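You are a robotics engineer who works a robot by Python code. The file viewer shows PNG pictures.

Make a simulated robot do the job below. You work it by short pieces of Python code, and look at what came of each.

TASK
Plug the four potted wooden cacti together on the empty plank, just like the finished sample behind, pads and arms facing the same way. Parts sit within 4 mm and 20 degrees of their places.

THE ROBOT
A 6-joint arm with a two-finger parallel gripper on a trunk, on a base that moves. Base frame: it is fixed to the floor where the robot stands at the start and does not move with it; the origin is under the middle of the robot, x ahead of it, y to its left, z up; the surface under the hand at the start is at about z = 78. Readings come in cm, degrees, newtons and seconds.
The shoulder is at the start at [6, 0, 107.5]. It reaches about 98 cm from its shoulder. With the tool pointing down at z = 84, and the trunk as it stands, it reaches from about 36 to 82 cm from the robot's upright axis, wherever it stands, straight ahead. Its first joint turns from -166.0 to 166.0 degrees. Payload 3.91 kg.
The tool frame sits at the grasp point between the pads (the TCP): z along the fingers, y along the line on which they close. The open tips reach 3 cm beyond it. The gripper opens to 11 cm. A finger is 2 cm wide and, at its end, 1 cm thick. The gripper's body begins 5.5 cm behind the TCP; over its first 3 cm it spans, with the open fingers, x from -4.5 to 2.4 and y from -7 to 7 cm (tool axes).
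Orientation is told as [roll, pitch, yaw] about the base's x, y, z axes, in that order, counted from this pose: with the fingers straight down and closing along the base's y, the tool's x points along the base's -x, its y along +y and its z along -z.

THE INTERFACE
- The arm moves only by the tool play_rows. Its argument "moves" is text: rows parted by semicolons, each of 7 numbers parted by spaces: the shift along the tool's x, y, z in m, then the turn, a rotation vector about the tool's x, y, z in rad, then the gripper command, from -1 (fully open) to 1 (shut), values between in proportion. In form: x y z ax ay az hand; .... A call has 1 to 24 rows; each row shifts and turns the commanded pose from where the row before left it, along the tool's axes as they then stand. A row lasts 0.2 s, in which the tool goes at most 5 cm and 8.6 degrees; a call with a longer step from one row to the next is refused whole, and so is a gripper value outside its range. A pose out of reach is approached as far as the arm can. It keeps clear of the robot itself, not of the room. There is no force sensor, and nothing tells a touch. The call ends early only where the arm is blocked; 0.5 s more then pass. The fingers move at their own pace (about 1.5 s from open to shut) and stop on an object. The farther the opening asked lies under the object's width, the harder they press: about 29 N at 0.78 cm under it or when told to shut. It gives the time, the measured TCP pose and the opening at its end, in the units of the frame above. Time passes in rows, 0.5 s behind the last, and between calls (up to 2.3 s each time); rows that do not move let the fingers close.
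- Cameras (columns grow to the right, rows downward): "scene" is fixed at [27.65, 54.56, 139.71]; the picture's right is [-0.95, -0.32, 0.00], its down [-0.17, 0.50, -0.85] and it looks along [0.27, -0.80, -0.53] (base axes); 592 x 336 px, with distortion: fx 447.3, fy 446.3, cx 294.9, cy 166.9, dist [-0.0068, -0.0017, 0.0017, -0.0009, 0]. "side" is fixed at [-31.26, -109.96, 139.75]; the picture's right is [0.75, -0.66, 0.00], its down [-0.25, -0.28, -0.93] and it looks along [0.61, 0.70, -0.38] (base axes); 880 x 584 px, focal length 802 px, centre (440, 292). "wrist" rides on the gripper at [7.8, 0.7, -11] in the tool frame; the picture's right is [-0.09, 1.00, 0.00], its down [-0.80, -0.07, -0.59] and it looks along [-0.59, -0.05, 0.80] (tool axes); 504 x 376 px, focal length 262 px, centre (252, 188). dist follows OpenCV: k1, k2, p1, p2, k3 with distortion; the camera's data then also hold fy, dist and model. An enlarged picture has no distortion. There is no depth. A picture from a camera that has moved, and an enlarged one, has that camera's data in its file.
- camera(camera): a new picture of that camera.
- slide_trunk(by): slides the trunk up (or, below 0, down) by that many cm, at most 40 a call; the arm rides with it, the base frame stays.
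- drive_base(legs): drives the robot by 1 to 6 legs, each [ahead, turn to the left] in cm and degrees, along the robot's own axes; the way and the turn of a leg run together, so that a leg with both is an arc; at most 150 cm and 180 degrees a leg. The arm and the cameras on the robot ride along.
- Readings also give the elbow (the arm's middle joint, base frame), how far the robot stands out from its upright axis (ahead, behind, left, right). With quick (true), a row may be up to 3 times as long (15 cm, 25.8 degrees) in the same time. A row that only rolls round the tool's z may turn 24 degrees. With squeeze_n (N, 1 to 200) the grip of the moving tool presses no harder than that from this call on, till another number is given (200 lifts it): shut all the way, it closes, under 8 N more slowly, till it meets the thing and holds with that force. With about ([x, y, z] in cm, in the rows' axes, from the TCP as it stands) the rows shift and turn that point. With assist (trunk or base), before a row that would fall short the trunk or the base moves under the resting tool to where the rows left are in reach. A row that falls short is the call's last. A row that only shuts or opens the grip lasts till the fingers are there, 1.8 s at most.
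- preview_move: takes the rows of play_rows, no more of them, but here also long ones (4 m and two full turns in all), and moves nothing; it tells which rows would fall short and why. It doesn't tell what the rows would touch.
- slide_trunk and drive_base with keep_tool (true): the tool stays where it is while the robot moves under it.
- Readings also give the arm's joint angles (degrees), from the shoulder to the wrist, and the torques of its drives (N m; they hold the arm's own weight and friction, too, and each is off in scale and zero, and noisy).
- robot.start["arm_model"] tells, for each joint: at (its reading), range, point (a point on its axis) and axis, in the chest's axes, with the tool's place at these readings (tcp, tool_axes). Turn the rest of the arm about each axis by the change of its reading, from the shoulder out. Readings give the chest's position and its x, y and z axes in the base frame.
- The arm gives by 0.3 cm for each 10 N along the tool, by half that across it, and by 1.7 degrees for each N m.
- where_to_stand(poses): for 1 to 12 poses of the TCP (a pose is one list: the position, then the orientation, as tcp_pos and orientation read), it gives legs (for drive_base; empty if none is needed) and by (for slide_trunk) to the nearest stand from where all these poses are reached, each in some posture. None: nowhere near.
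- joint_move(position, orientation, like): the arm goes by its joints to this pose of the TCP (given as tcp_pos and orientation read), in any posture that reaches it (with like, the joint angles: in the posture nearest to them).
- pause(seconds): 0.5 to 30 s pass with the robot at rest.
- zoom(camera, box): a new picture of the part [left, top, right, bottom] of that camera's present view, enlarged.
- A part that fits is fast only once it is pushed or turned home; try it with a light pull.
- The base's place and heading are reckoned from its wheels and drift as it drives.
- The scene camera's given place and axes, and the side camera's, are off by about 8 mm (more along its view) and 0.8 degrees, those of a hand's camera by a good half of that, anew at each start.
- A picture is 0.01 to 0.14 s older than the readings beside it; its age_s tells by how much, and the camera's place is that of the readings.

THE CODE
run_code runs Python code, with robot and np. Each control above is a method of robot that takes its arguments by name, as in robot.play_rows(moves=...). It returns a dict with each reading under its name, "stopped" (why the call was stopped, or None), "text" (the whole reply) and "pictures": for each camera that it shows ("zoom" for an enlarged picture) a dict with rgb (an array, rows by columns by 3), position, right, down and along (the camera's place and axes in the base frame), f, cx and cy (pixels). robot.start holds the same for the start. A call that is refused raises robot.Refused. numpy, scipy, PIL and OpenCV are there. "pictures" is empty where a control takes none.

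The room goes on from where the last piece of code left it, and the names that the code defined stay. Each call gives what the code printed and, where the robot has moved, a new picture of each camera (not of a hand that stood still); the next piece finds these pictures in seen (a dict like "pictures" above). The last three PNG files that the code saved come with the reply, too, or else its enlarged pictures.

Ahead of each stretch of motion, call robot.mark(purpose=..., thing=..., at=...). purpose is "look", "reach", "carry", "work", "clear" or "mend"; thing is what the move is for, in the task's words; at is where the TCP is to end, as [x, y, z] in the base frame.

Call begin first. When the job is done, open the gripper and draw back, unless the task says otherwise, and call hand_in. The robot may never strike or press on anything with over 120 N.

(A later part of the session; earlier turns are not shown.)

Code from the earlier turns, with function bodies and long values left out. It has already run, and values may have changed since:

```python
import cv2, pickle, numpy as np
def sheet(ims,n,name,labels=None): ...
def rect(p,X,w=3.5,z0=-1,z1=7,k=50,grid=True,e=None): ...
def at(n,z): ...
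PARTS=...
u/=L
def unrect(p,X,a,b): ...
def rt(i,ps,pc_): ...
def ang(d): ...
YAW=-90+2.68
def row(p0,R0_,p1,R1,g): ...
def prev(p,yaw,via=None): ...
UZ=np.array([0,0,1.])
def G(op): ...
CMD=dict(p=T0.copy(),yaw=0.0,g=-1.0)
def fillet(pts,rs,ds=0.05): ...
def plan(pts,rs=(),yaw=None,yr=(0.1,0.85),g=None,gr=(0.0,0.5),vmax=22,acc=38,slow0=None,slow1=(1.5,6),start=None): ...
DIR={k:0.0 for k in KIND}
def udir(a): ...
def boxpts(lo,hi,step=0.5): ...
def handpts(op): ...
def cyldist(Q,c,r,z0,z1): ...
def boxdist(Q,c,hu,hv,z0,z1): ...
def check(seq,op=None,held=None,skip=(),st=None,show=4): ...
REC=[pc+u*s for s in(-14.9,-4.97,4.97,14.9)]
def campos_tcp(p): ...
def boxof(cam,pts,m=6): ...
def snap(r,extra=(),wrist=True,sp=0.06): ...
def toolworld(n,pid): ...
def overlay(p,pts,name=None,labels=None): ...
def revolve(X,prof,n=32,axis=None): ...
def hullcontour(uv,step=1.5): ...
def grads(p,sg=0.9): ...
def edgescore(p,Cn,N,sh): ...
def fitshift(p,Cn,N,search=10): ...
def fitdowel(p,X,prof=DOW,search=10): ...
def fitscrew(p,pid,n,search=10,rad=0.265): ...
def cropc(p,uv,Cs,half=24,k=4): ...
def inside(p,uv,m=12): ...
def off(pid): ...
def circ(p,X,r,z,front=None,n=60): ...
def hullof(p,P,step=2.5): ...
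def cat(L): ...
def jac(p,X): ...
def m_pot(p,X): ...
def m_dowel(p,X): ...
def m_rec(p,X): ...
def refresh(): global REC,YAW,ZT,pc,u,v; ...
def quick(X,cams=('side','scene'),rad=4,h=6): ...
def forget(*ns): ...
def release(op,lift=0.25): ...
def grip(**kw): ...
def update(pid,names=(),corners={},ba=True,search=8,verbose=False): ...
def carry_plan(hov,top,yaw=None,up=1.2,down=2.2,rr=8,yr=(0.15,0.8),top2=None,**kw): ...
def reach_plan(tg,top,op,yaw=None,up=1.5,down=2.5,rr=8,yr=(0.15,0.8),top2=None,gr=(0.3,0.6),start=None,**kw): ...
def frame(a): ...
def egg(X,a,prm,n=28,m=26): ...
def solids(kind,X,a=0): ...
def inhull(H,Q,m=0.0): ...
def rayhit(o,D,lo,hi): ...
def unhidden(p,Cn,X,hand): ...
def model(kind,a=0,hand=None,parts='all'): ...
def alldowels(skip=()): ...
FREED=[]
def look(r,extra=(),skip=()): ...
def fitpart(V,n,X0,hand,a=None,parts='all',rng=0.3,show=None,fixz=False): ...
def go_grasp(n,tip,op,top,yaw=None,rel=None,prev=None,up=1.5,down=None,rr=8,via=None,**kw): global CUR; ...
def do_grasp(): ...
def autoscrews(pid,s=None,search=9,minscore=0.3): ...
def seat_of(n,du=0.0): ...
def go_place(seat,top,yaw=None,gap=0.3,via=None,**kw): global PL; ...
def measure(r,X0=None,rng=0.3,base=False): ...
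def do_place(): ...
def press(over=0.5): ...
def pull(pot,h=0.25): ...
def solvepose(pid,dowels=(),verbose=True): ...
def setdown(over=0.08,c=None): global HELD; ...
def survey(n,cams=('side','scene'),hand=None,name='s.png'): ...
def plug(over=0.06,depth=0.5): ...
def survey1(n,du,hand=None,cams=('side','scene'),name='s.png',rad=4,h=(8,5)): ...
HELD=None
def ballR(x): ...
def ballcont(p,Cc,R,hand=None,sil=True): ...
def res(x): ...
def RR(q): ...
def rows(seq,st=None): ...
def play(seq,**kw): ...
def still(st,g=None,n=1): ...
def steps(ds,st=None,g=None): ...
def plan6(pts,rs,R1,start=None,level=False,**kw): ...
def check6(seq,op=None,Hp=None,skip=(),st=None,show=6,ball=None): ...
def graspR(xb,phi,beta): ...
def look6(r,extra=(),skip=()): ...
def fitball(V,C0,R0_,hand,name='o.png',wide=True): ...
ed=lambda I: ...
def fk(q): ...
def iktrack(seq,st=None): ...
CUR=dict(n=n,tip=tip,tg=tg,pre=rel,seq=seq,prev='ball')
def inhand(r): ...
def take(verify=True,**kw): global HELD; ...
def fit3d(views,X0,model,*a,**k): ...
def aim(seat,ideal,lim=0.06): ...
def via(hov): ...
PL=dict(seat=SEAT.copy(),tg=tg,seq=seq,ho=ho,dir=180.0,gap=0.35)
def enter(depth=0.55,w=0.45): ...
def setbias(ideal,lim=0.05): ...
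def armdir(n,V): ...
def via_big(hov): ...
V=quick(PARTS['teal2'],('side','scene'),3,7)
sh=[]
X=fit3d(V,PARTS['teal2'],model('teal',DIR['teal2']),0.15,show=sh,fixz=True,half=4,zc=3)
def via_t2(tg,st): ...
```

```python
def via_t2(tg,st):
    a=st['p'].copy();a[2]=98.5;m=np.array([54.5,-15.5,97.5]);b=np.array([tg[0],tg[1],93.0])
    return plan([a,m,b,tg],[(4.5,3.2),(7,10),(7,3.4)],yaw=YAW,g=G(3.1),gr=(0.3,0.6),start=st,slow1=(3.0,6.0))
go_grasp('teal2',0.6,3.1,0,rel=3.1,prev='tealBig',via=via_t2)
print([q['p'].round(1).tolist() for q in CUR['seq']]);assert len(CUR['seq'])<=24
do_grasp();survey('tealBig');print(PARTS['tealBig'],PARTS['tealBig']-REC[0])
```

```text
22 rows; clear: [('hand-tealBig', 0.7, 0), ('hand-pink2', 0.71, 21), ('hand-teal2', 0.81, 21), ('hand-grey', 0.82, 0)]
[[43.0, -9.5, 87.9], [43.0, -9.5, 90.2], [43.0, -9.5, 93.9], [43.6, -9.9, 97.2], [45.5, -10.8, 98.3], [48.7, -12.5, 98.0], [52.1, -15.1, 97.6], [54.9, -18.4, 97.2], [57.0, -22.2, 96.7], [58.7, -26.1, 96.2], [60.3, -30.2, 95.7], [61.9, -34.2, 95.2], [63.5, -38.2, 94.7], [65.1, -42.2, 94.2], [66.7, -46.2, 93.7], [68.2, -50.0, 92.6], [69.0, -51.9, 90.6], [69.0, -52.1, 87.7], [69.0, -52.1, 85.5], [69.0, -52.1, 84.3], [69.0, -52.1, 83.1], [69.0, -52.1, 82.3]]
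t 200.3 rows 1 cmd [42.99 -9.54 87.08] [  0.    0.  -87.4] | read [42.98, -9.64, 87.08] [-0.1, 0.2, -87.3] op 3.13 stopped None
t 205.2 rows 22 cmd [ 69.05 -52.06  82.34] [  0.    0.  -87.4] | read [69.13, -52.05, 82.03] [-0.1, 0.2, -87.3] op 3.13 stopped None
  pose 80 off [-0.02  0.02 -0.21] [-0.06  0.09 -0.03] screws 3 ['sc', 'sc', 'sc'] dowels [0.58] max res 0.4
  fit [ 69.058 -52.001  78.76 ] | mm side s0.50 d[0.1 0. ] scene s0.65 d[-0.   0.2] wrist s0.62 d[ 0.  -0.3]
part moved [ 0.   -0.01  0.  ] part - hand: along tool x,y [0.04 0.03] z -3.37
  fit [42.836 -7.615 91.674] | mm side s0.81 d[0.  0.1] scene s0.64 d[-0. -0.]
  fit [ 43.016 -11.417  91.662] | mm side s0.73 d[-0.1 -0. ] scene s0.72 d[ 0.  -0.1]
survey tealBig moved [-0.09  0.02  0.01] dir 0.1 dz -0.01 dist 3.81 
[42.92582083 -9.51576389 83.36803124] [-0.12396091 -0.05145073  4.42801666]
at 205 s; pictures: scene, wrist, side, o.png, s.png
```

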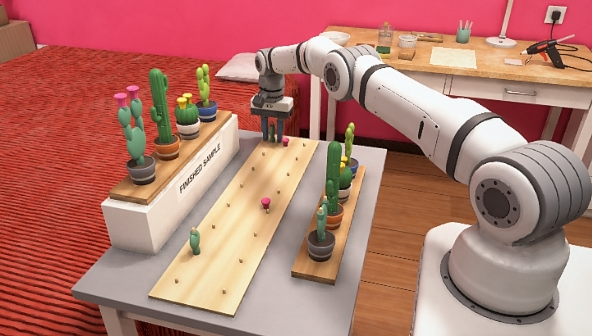

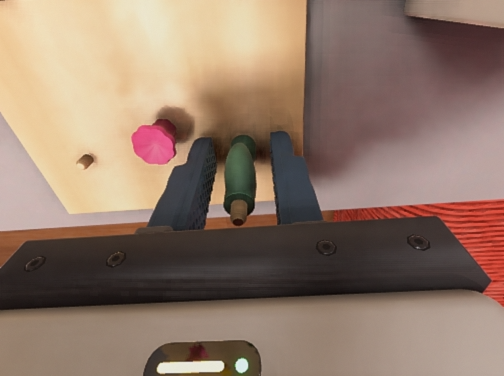

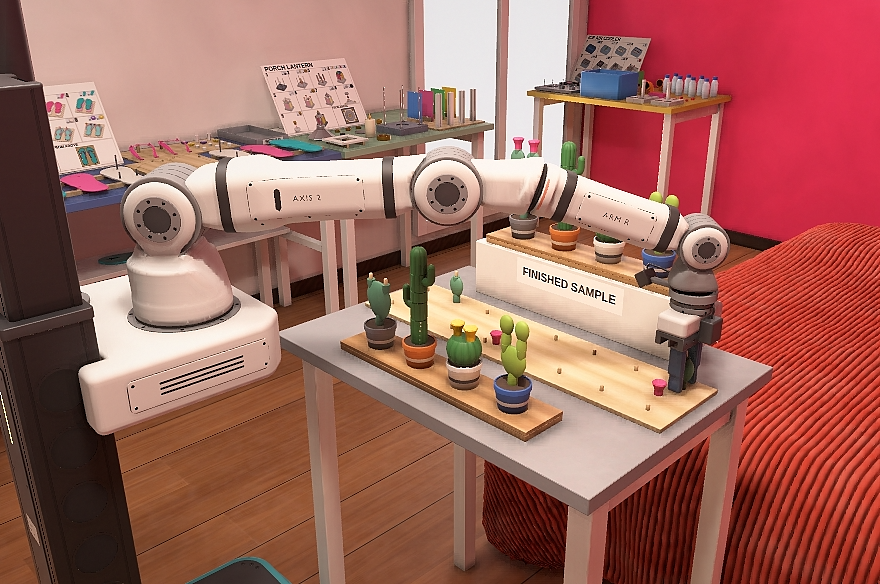

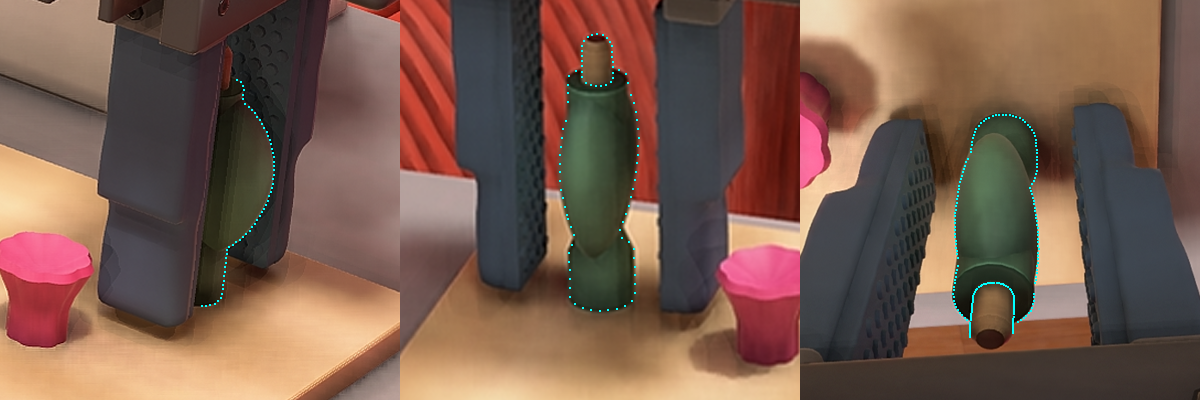

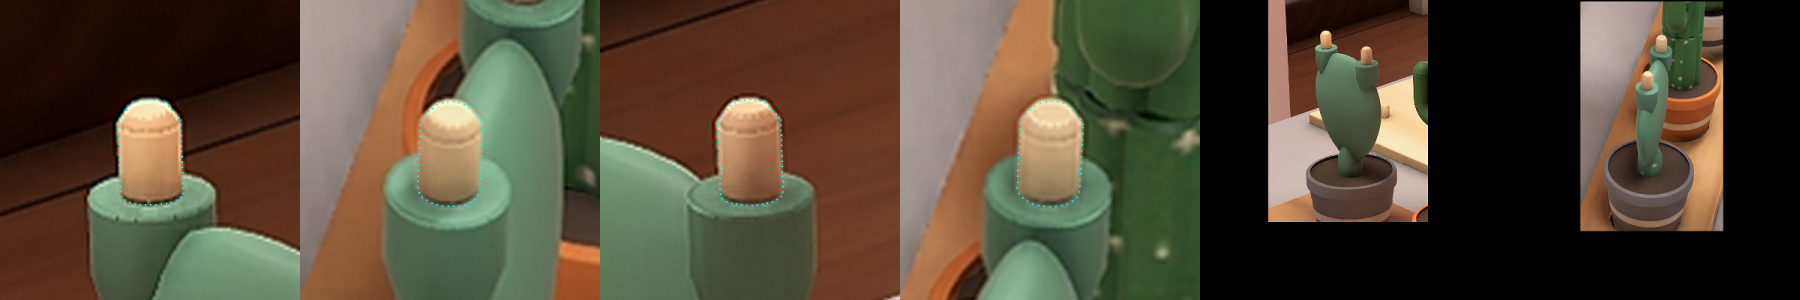

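```python
take()
V=quick(PARTS['tealBig'],('side','scene'),4,10);sh=[]
Xb=fit3d(V,PARTS['tealBig'],model('tealBig',DIR['tealBig']),0.15,show=sh,fixz=True,half=6,zc=4);sheet(sh,3,'s.png');print('whole big pad',Xb-REC[0])
SEAT=seat_of('tealBig',1.9);print(SEAT,SEAT-(REC[0]+u*1.885))
def via_p2(hov):
    st=dict(CMD,g=1.0);a=CMD['p'].copy();a[2]=91.0
    m=np.array([55.0,-14.5,99.5]);b=np.array([hov[0],hov[1],100.0])
    return plan([a,m,b,hov],[(4.5,7),(12,6),(4.0,2.4)],yaw=CMD['yaw'],slow0=(1.2,6),slow1=(2.0,4.5),start=st,g=1.0)
go_place(aim(SEAT,REC[0]+u*1.885,0.03),0,via=via_p2);PL['seat']=SEAT.copy()
print([q['p'].round(1).tolist() for q in PL['seq']])
```

```text
t 206.6 rows 1 cmd [ 69.05 -52.06  82.34] [  0.    0.  -87.4] | read [69.12, -52.08, 82.04] [-0.1, 0.1, -87.3] op 1.43 stopped None
  pose 81 off [-0.04  0.03 -0.19] [-0.06  0.06 -0.03] screws 3 ['sc', 'sc', 'sc'] dowels [0.59] max res 0.4
  fit [ 69.006 -51.974  78.73 ] | mm side s0.53 d[ 0.1 -0.2] scene s0.45 d[0.1 0. ] wrist s0.46 d[-0.1 -0.1]
in hand [-0.    0.06 -3.42] expected [-0.    0.05 -3.37]
  fit [42.926 -9.504 83.368] | mm side s0.66 d[0. 0.] scene s0.58 d[ 0.  -0.1]
whole big pad [-0.12396091 -0.03945073  4.42801666]
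[ 43.01574122 -11.41363489  91.16803124] [-0.12049956 -0.06630558 12.22801666]
20 rows; clear: [('part-tealBig', 0.28, 19), ('hand-tealBig', 0.79, 19), ('hand-pink2', 1.53, 1), ('part-pink2', 2.5, 0), ('hand-cap', 2.63, 19)]
[[69.0, -52.1, 83.1], [69.0, -52.1, 84.5], [69.0, -52.0, 87.2], [68.5, -50.7, 90.0], [67.3, -47.4, 92.0], [65.9, -43.5, 92.9], [64.4, -39.7, 93.8], [63.0, -35.8, 94.7], [61.5, -32.0, 95.5], [60.1, -28.1, 96.4], [58.6, -24.3, 97.3], [56.9, -20.5, 98.1], [54.7, -17.1, 98.9], [51.7, -14.2, 99.5], [47.9, -12.7, 99.8], [44.6, -11.9, 99.6], [43.1, -11.6, 98.3], [43.0, -11.5, 97.4], [43.0, -11.5, 96.5], [43.0, -11.5, 95.9]]
at 207 s; pictures: scene, wrist, side, o.png, p.png, s.png
```

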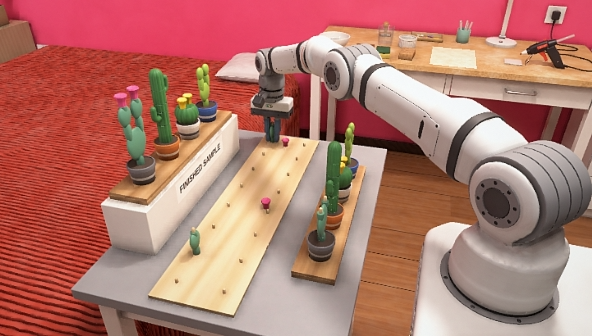

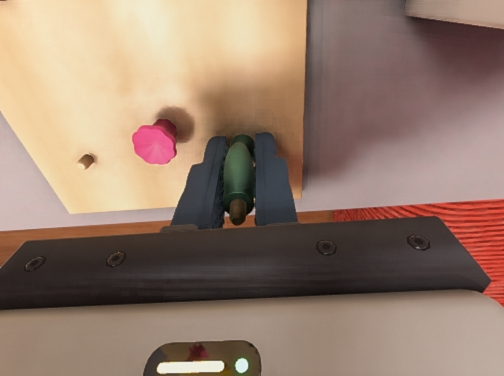

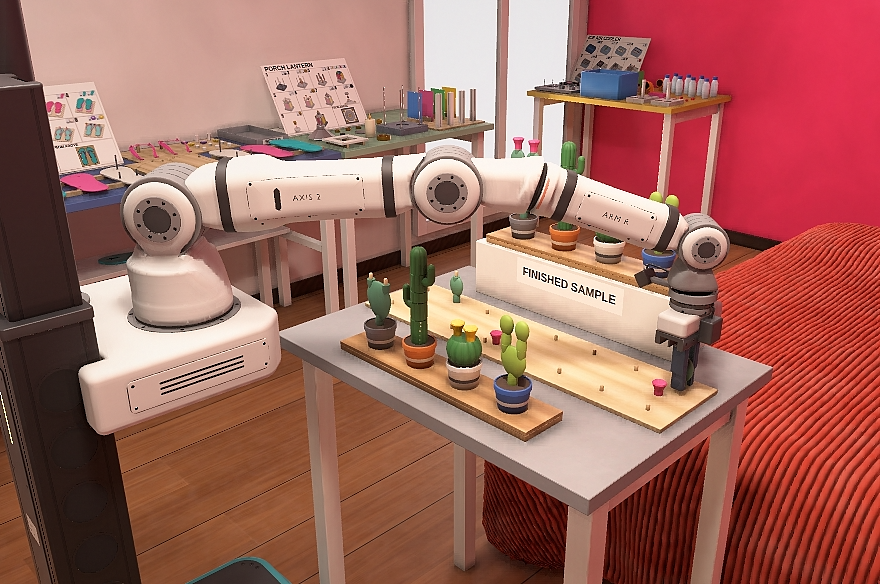

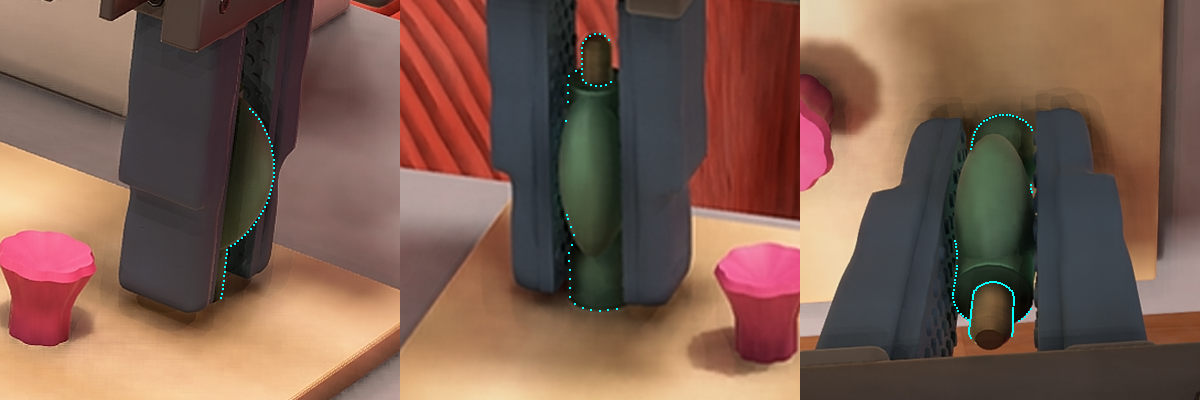

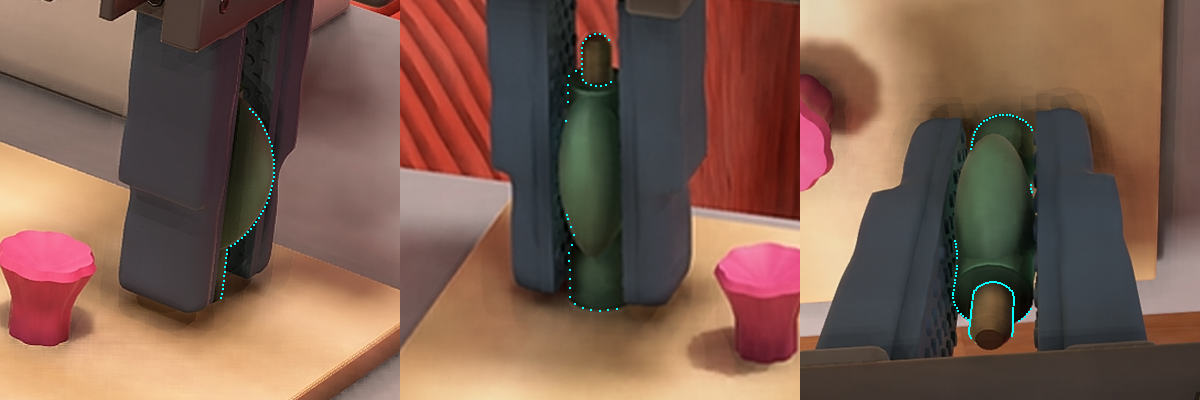

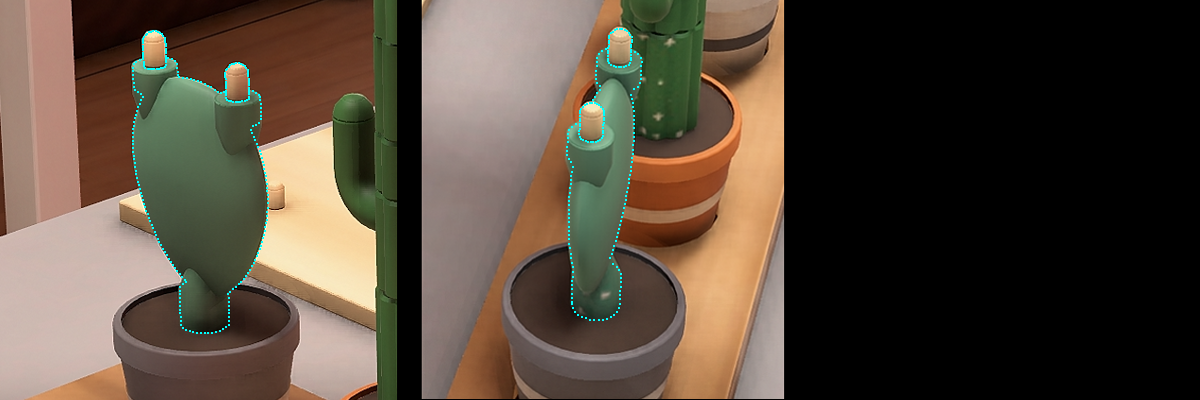

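```python
do_place();FREED.append(HELD['home']+0.46*UZ)
```

```text
t 210.9 rows 20 cmd [ 43.03 -11.53  95.87] [  0.    0.  -87.4] | read [43.01, -11.59, 95.79] [-0.1, 0.1, -87.3] op 1.43 stopped None
  pose 82 off [-0.09  0.11 -0.04] [-0.09  0.06 -0.04] screws 4 ['sc', 'sc', 'sc', 'sc'] dowels [0.43, 0.56, 0.55, 0.63] max res 0.8
  fit [ 42.943 -11.363  92.386] | mm side s0.54 d[0.  0.1] scene s0.51 d[ 0.1 -0.3] wrist s0.47 d[-0.   0.1]
  fit [ 42.931 -11.363  92.386] | mm side s0.54 d[0.1 0. ] scene s0.42 d[-0.1 -0.2] wrist s0.59 d[-0.  -0.1]
  base - whole [-0.01  0.    0.  ]
part - seat [-0.07  0.05  1.22] slip in hand [ 0.    0.   -0.02]
  fit [ 43.016 -11.426  91.668] | mm side s0.58 d[-0.1  0. ] scene s0.46 d[-0.1 -0.1] wrist s0.53 d[0.1 0. ]
dowel - expected [ 0.   -0.01  0.  ]
at 211 s; pictures: scene, wrist, side, o.png
```

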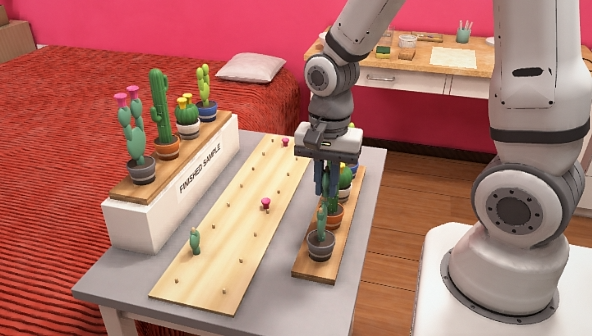

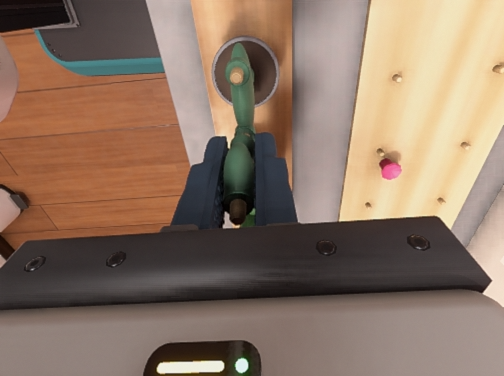

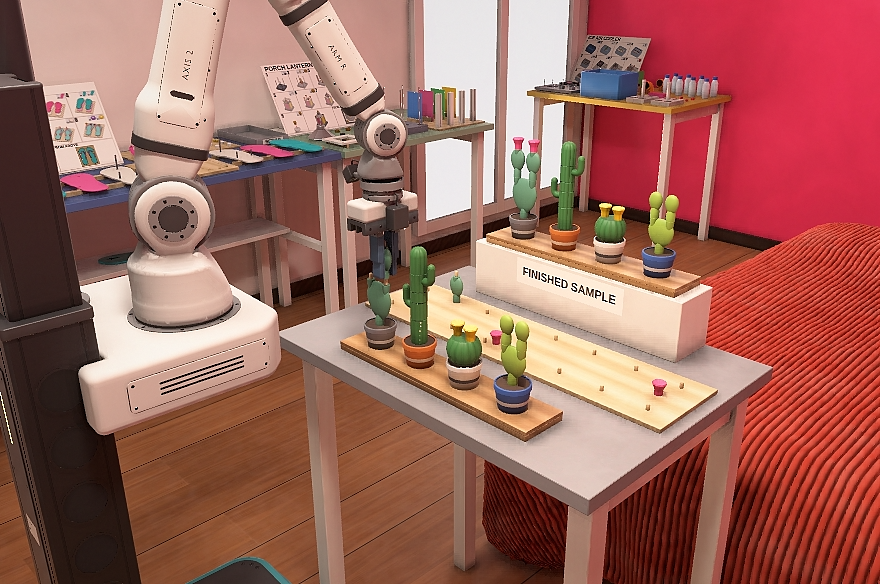

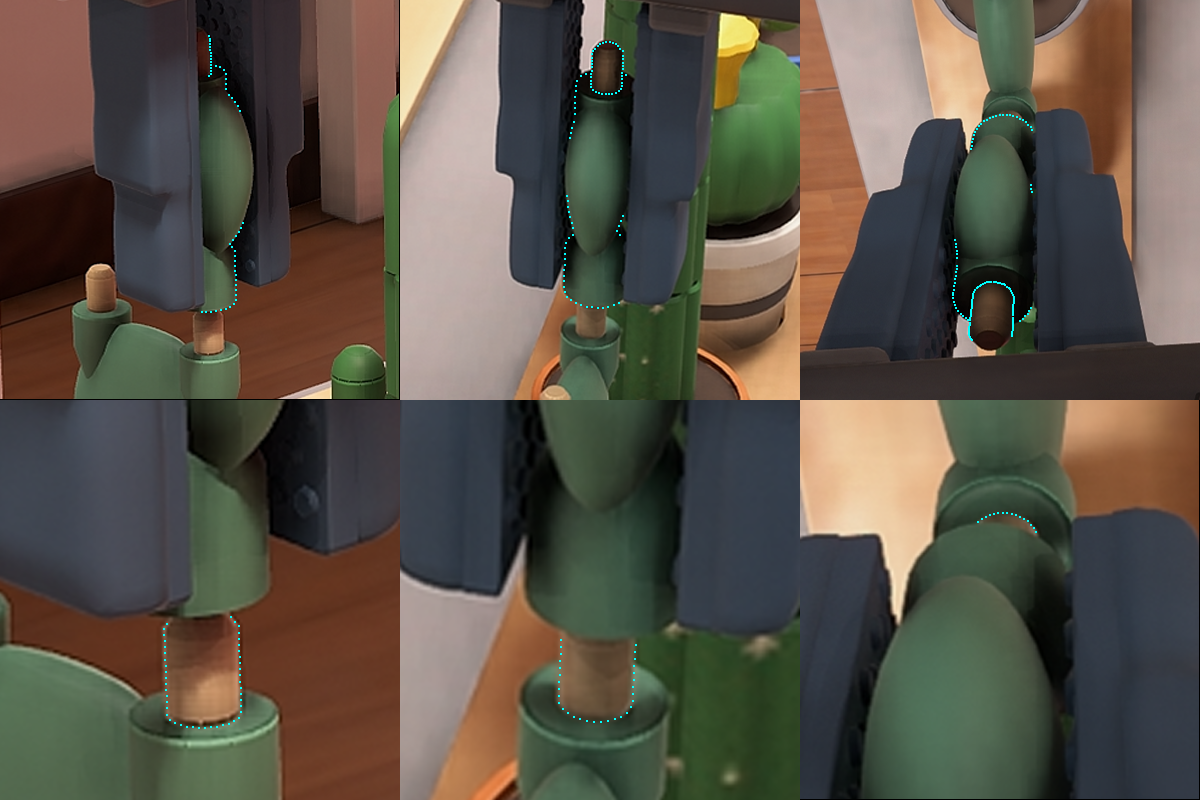

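```python
setbias(REC[0]+u*1.885,0.04);plug(over=0.04)
```

```text
bias [0.04 0.02 0.  ] seat - ideal [-0.12 -0.07]
correct [ 0.06 -0.02 -0.  ]
t 211.7 rows 3 cmd [ 43.1  -11.55  95.11] [  0.    0.  -87.4] | read [43.14, -11.56, 95.02] [-0.1, 0.1, -87.3] op 1.43 stopped None
  pose 83 off [-0.03  0.06  0.06] [-0.05  0.03 -0.02] screws 4 ['sc', 'sc', 'sc', 'sc'] dowels [0.56, 0.54, 0.66] max res 0.9
  fit [ 43.067 -11.412  91.747] | mm side s0.53 d[ 0.  -0.1] scene s0.51 d[0.1 0.1] wrist s0.50 d[ 0. -0.]
part - seat [0.05 0.   0.58] slip in hand [0.   0.01 0.  ]
t 212.3 rows 2 cmd [ 43.1  -11.55  94.51] [  0.    0.  -87.4] | read [43.05, -11.56, 94.52] [-0.1, 0.1, -87.3] op 1.43 stopped None
  pose 84 off [-0.03  0.04  0.07] [-0.09  0.08 -0.02] screws 4 ['sc', 'sc', 'sc', 'sc'] dowels [0.59, 0.64] max res 0.7
  fit [ 43.071 -11.432  91.168] | mm side s0.51 d[-0.  -0.1] scene s0.47 d[0.2 0.1] wrist s0.46 d[-0.1 -0. ]
SET: part - seat [ 0.05 -0.02  0.  ]
at 212 s; pictures: scene, wrist, side, o.png
```

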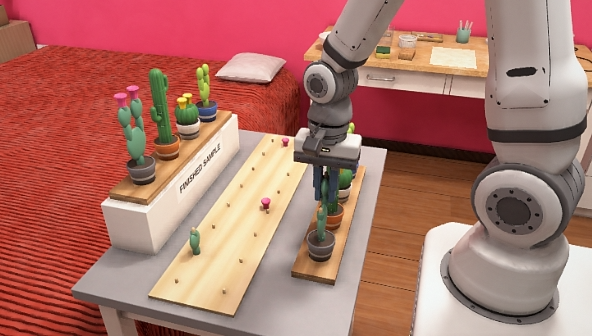

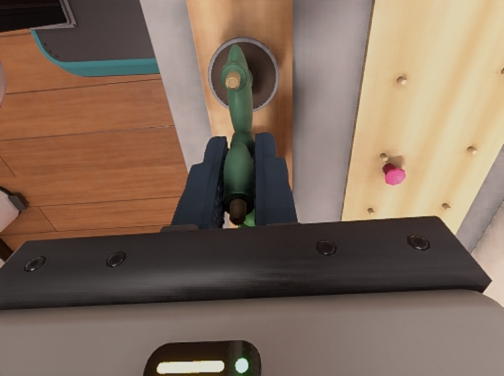

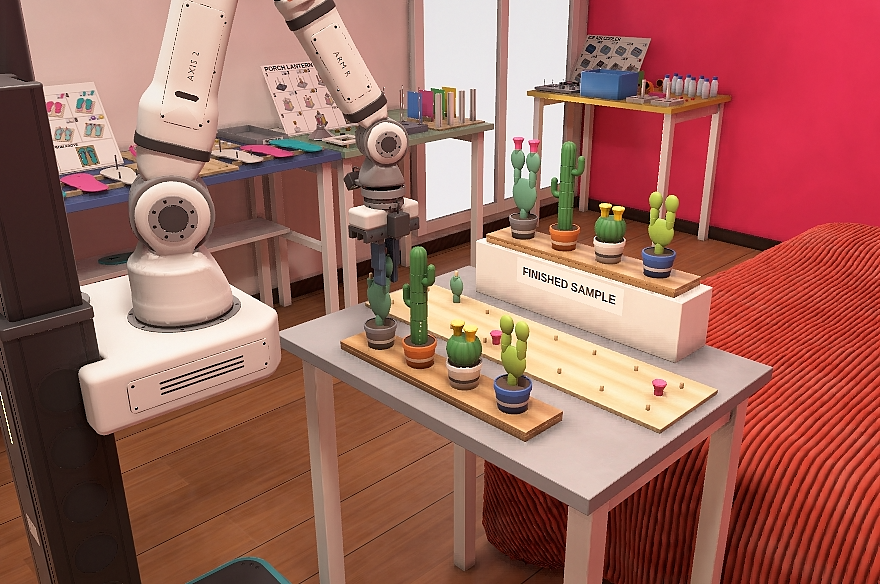

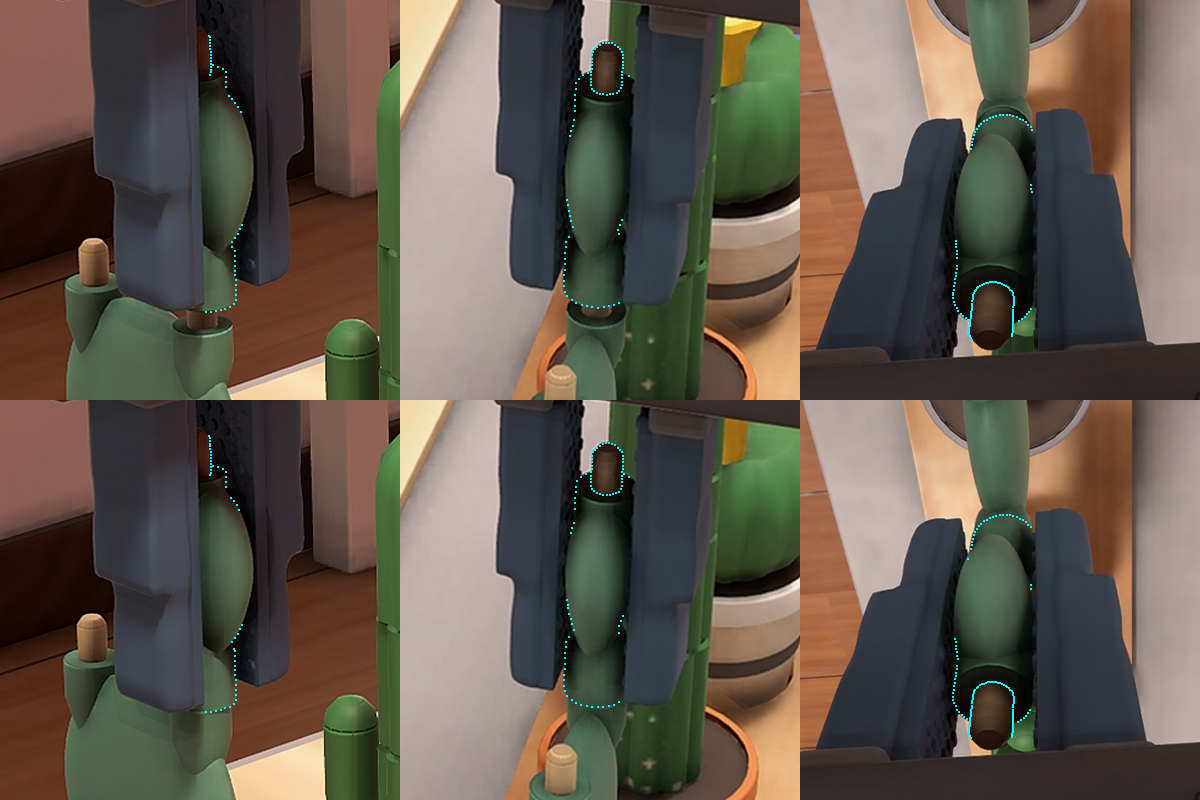

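```python
V=quick(PARTS['teal1'],('side','scene'),3,7);sh=[]
X=fit3d(V,PARTS['teal1'],model('teal',DIR['teal1']),0.15,show=sh,fixz=True,half=4,zc=3);sheet(sh,3,'o.png');print(X-PARTS['teal1'])
go_grasp('teal1',0.5,3.3,104.0,rel=3.1,prev='teal2',up=6.4,rr=6,top2=94,down=6.3)
print([q['p'].round(1).tolist() for q in CUR['seq']])
```

```text
fit [66.771 -2.803 78.76 ] | mm side s0.71 d[0.  0.1] scene s0.70 d[-0.   0.1]
[-0.012  0.     0.   ]
16 rows; clear: [('hand-teal2', 0.74, 0), ('hand-pedestal', 0.87, 15), ('hand-teal1', 0.91, 15), ('hand-tealBig', 0.96, 0)]
[[43.1, -11.5, 95.3], [43.1, -11.5, 97.4], [43.1, -11.5, 100.5], [43.6, -11.3, 102.4], [45.8, -10.6, 102.6], [49.1, -9.4, 101.5], [52.7, -8.0, 99.9], [56.4, -6.7, 98.4], [60.0, -5.3, 96.9], [63.6, -4.0, 95.1], [66.1, -3.1, 92.1], [66.8, -2.9, 88.3], [66.8, -2.9, 85.4], [66.8, -2.9, 84.0], [66.8, -2.9, 82.9], [66.8, -2.9, 82.2]]
at 212 s; pictures: scene, wrist, side, o.png
```

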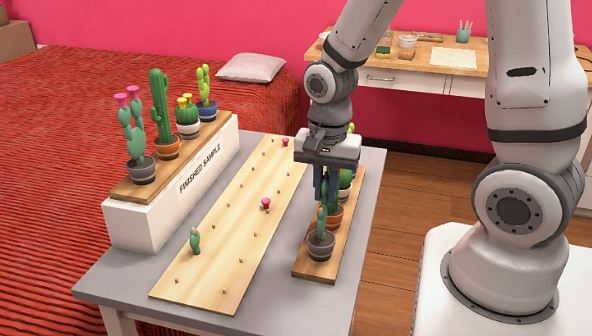

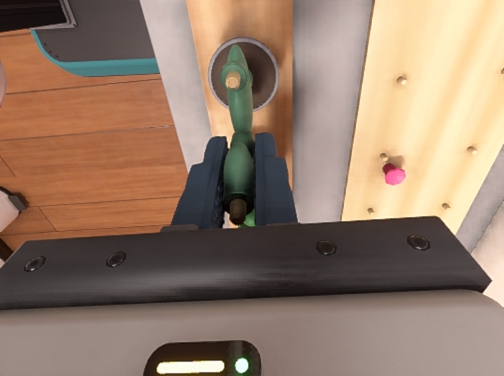

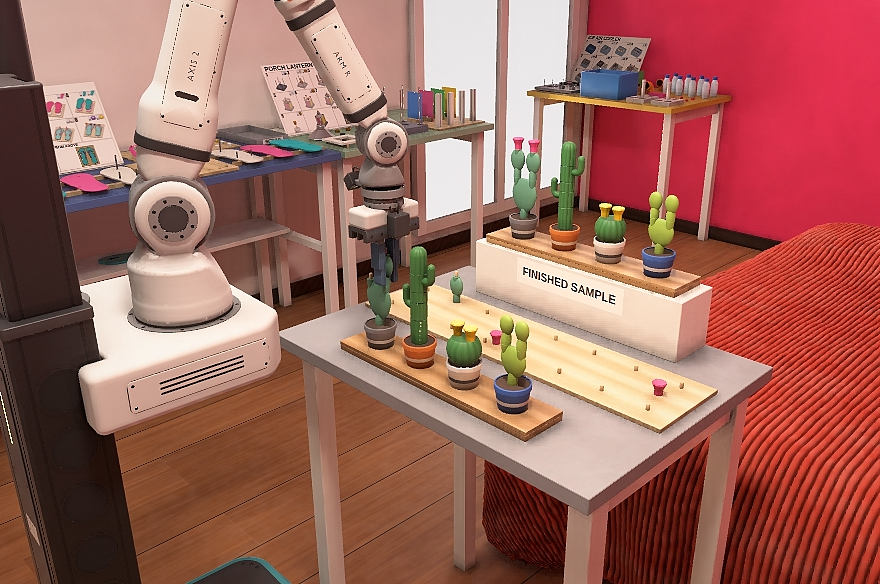

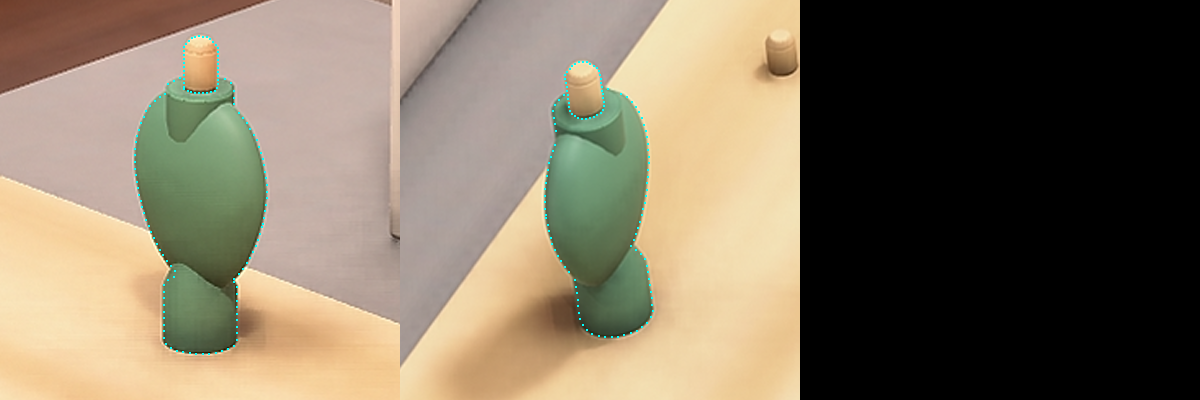

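```python
go_grasp('teal1',0.6,3.3,104.0,rel=3.1,prev='teal2',up=6.4,rr=6,top2=94,down=6.3)
do_grasp();survey('teal2',name='p.png');print(PARTS['teal2']-(REC[0]+u*1.885))
SEAT=survey1('tealBig',-1.9,rad=5,h=(9,8));print(SEAT,SEAT-(REC[0]-u*1.885))
```

```text
16 rows; clear: [('hand-teal2', 0.74, 0), ('hand-pedestal', 0.87, 15), ('hand-teal1', 0.91, 15), ('hand-tealBig', 0.95, 0)]
t 213.1 rows 1 cmd [ 43.1  -11.55  94.51] [  0.    0.  -87.4] | read [43.16, -11.64, 94.34] [-0.1, 0.1, -87.3] op 3.14 stopped None
t 216.7 rows 16 cmd [66.77 -2.87 82.34] [  0.    0.  -87.4] | read [66.82, -2.81, 82.5] [-0.1, 0.0, -87.3] op 3.33 stopped None
  pose 85 off [0.02 0.07 0.11] [-0.02 -0.04 -0.03] screws 3 ['sc', 'sc', 'sc'] dowels [0.58] max res 0.3
  fit [66.783 -2.803 78.76 ] | mm side s0.66 d[0.1 0.2] scene s0.67 d[0.1 0.1] wrist s0.70 d[-0.1 -0.1]
part moved [0. 0. 0.] part - hand: along tool x,y [ 0.   -0.01] z -3.69
  fit [ 43.051 -11.426  97.068] | mm side s0.75 d[0.  0.1] scene s0.67 d[ 0. -0.]
survey teal2 moved [ 0.04 -0.01  0.  ] 
[-0.08478528 -0.07830558 12.22801666]
  fit [42.836 -7.63  91.668] | mm side s0.79 d[-0.1  0. ] scene s0.59 d[-0.  -0.1]
seat moved [ 0.   -0.01  0.  ]
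[42.83590044 -7.62989289 91.16803124] [-0.12742226 -0.04859589 12.22801666]
at 217 s; pictures: scene, wrist, side, o.png, p.png, s.png
```

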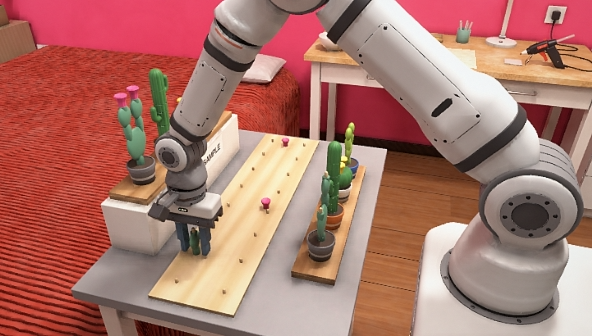

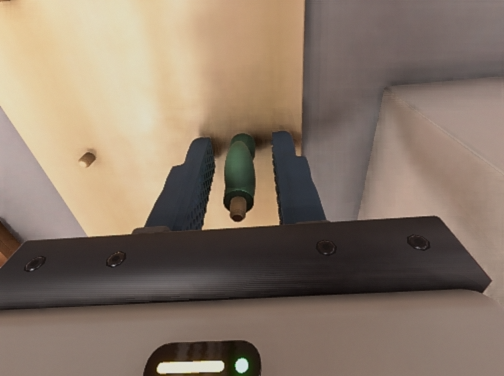

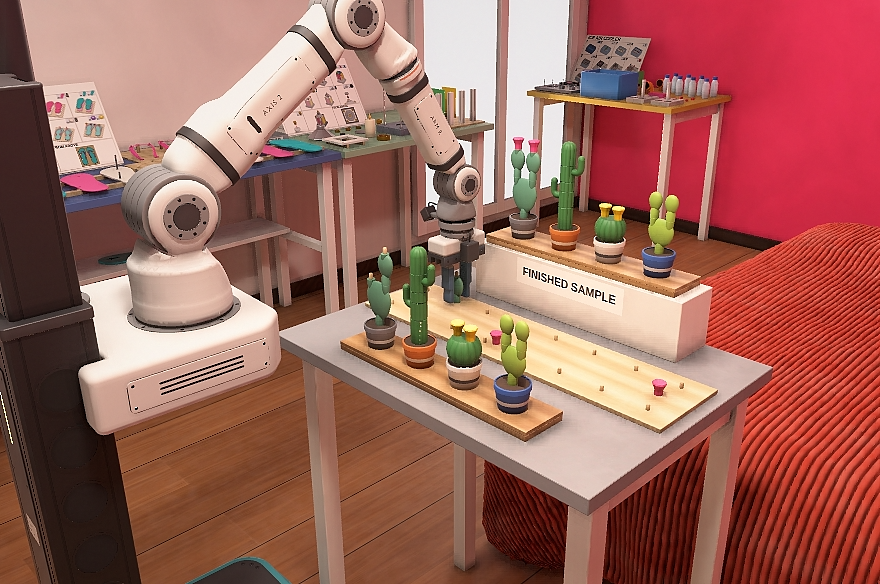

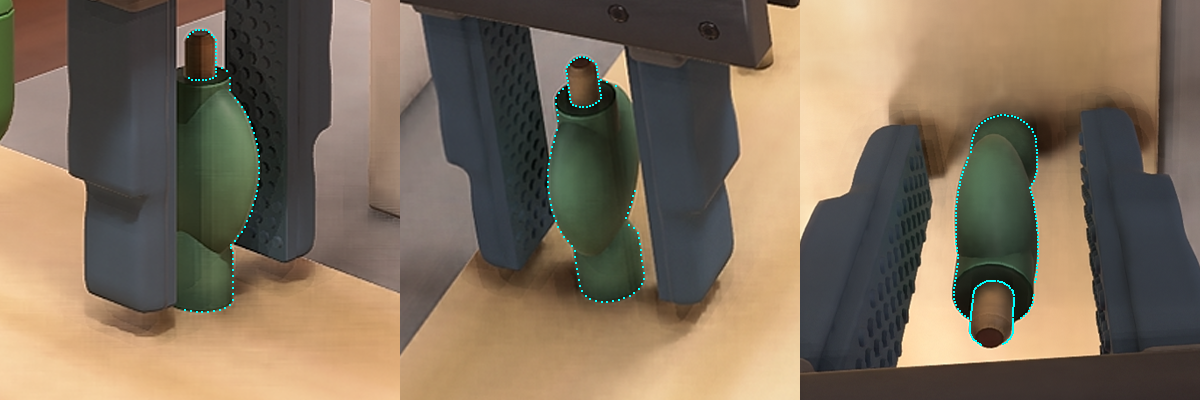

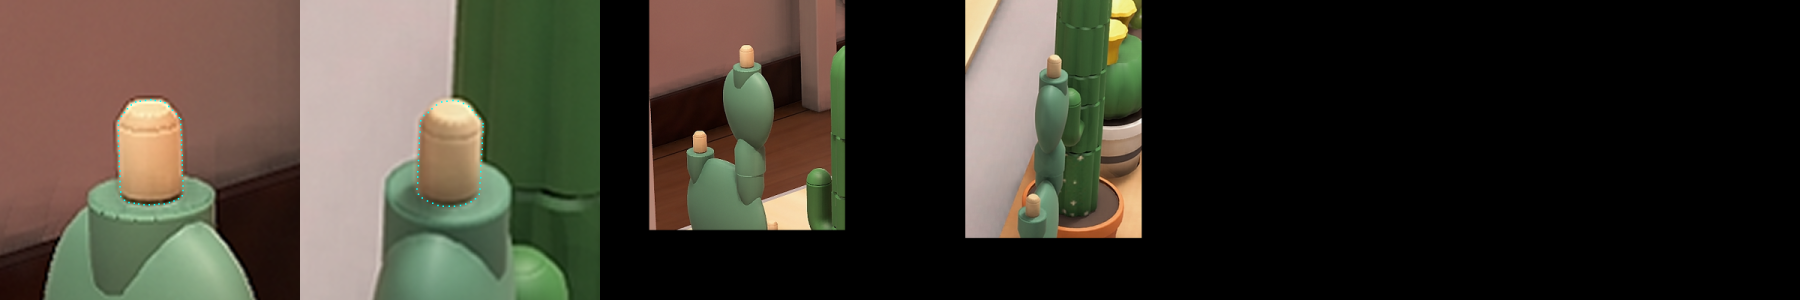

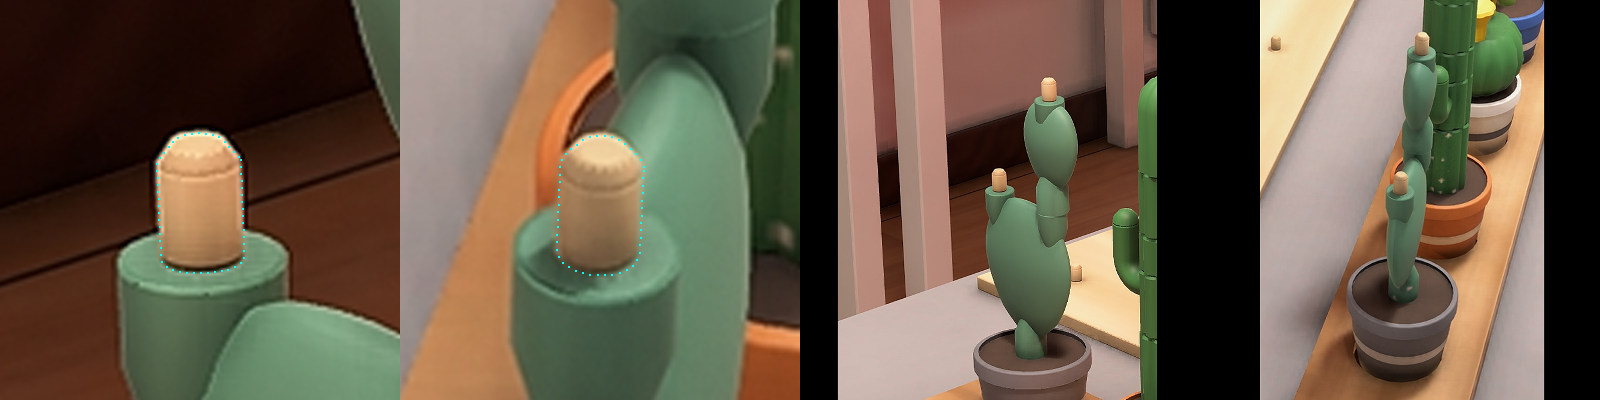

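```python
take()
go_place(aim(SEAT,REC[0]-u*1.885,0.04),91.5,top2=101.5,rr=7,up=2.0,down=2.8);PL['seat']=SEAT.copy()
print([q['p'].round(1).tolist() for q in PL['seq']])
```

```text
t 218.2 rows 1 cmd [66.77 -2.87 82.34] [  0.    0.  -87.4] | read [66.85, -2.94, 82.2] [-0.2, 0.0, -87.3] op 1.44 stopped None
  pose 86 off [ 0.03  0.05 -0.  ] [-0.05 -0.11 -0.02] screws 3 ['sc', 'sc', 'sc'] dowels [0.57] max res 0.8
  fit [66.819 -2.784 78.776] | mm side s0.55 d[ 0.1 -0. ] scene s0.50 d[0. 0.] wrist s0.51 d[-0.2 -0. ]
in hand [ 0.01  0.04 -3.56] expected [ 0.   -0.   -3.69]
14 rows; clear: [('part-tealBig', 0.28, 13), ('part-teal2', 0.41, 13), ('hand-pedestal', 0.87, 0), ('hand-tealBig', 0.92, 13), ('hand-teal2', 1.07, 13)]
[[66.8, -2.9, 83.1], [66.8, -2.9, 84.7], [66.4, -3.0, 87.7], [64.4, -3.3, 91.4], [61.1, -4.0, 93.9], [57.2, -4.8, 95.5], [53.3, -5.6, 97.1], [49.5, -6.4, 98.7], [45.9, -7.1, 100.0], [43.5, -7.6, 100.0], [42.9, -7.7, 98.5], [42.9, -7.7, 97.5], [42.9, -7.7, 96.6], [42.9, -7.7, 96.0]]
at 218 s; pictures: scene, wrist, side, o.png, p.png
```

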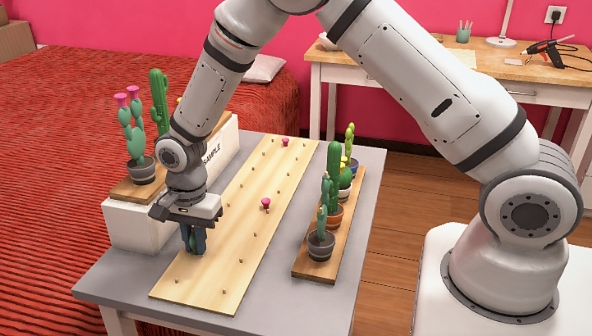

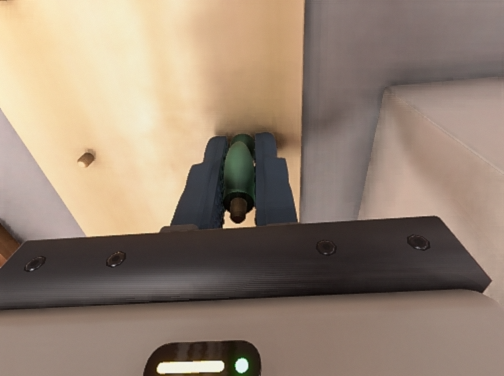

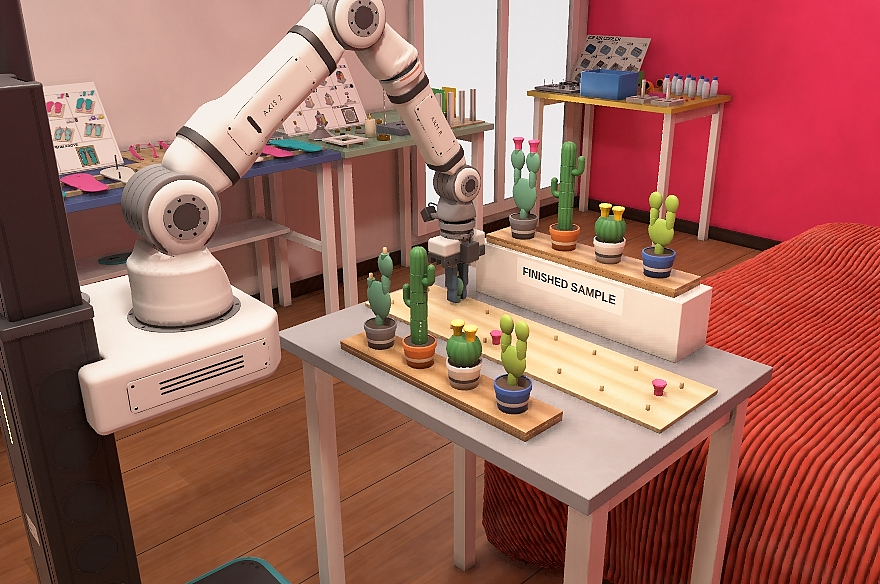

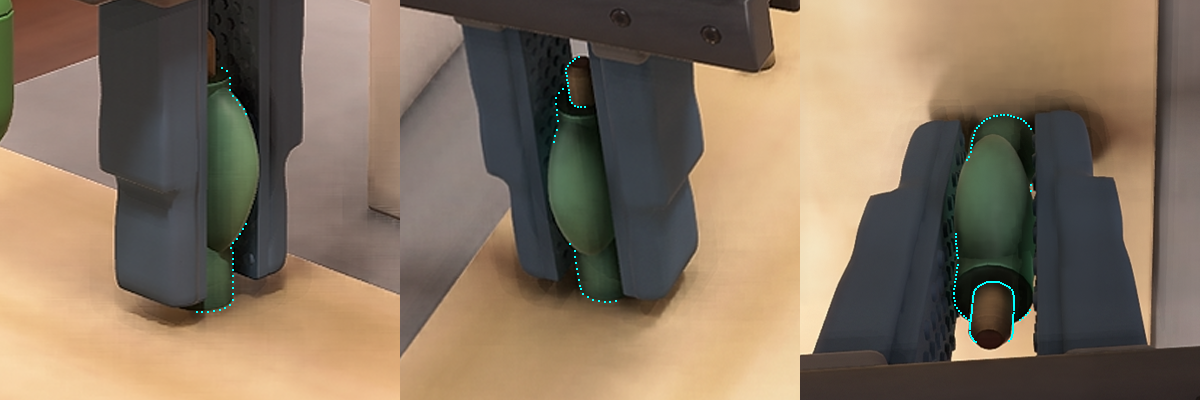

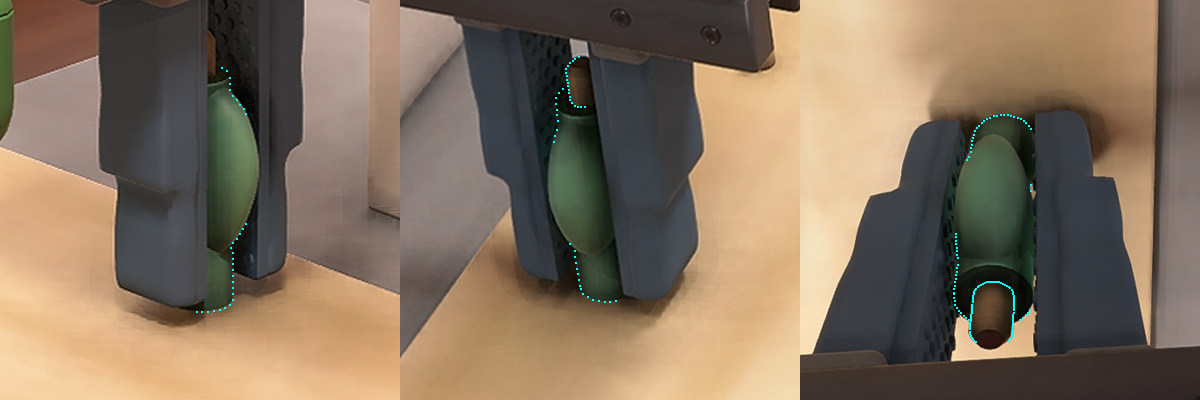

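```python
do_place();FREED.append(HELD['home']+0.46*UZ)
```

```text
t 221.4 rows 14 cmd [42.85 -7.73 96.01] [  0.    0.  -87.4] | read [42.88, -7.77, 95.95] [-0.2, 0.0, -87.3] op 1.44 stopped None
  pose 87 off [-0.06  0.07  0.05] [-0.11 -0.02 -0.09] screws 4 ['sc', 'sc', 'sc', 'sc'] dowels [0.6, 0.51] max res 0.5
  fit [42.788 -7.635 92.487] | mm side s0.57 d[ 0.2 -0.2] scene s0.52 d[ 0.1 -0.1] wrist s0.48 d[-0.1 -0.2]
  fit [42.788 -7.623 92.487] | mm side s0.64 d[ 0.3 -0.2] scene s0.51 d[ 0.1 -0.3] wrist s0.58 d[-0.3 -0.1]
  base - whole [0.   0.01 0.  ]
part - seat [-0.05 -0.01  1.32] slip in hand [-0.01 -0.02 -0.01]
  fit [42.848 -7.601 91.668] | mm side s0.61 d[ 0.  -0.4] scene s0.52 d[ 0.1 -0.2] wrist s0.56 d[-0.1 -0. ]
dowel - expected [0.01 0.03 0.  ]
at 221 s; pictures: scene, wrist, side, o.png
```

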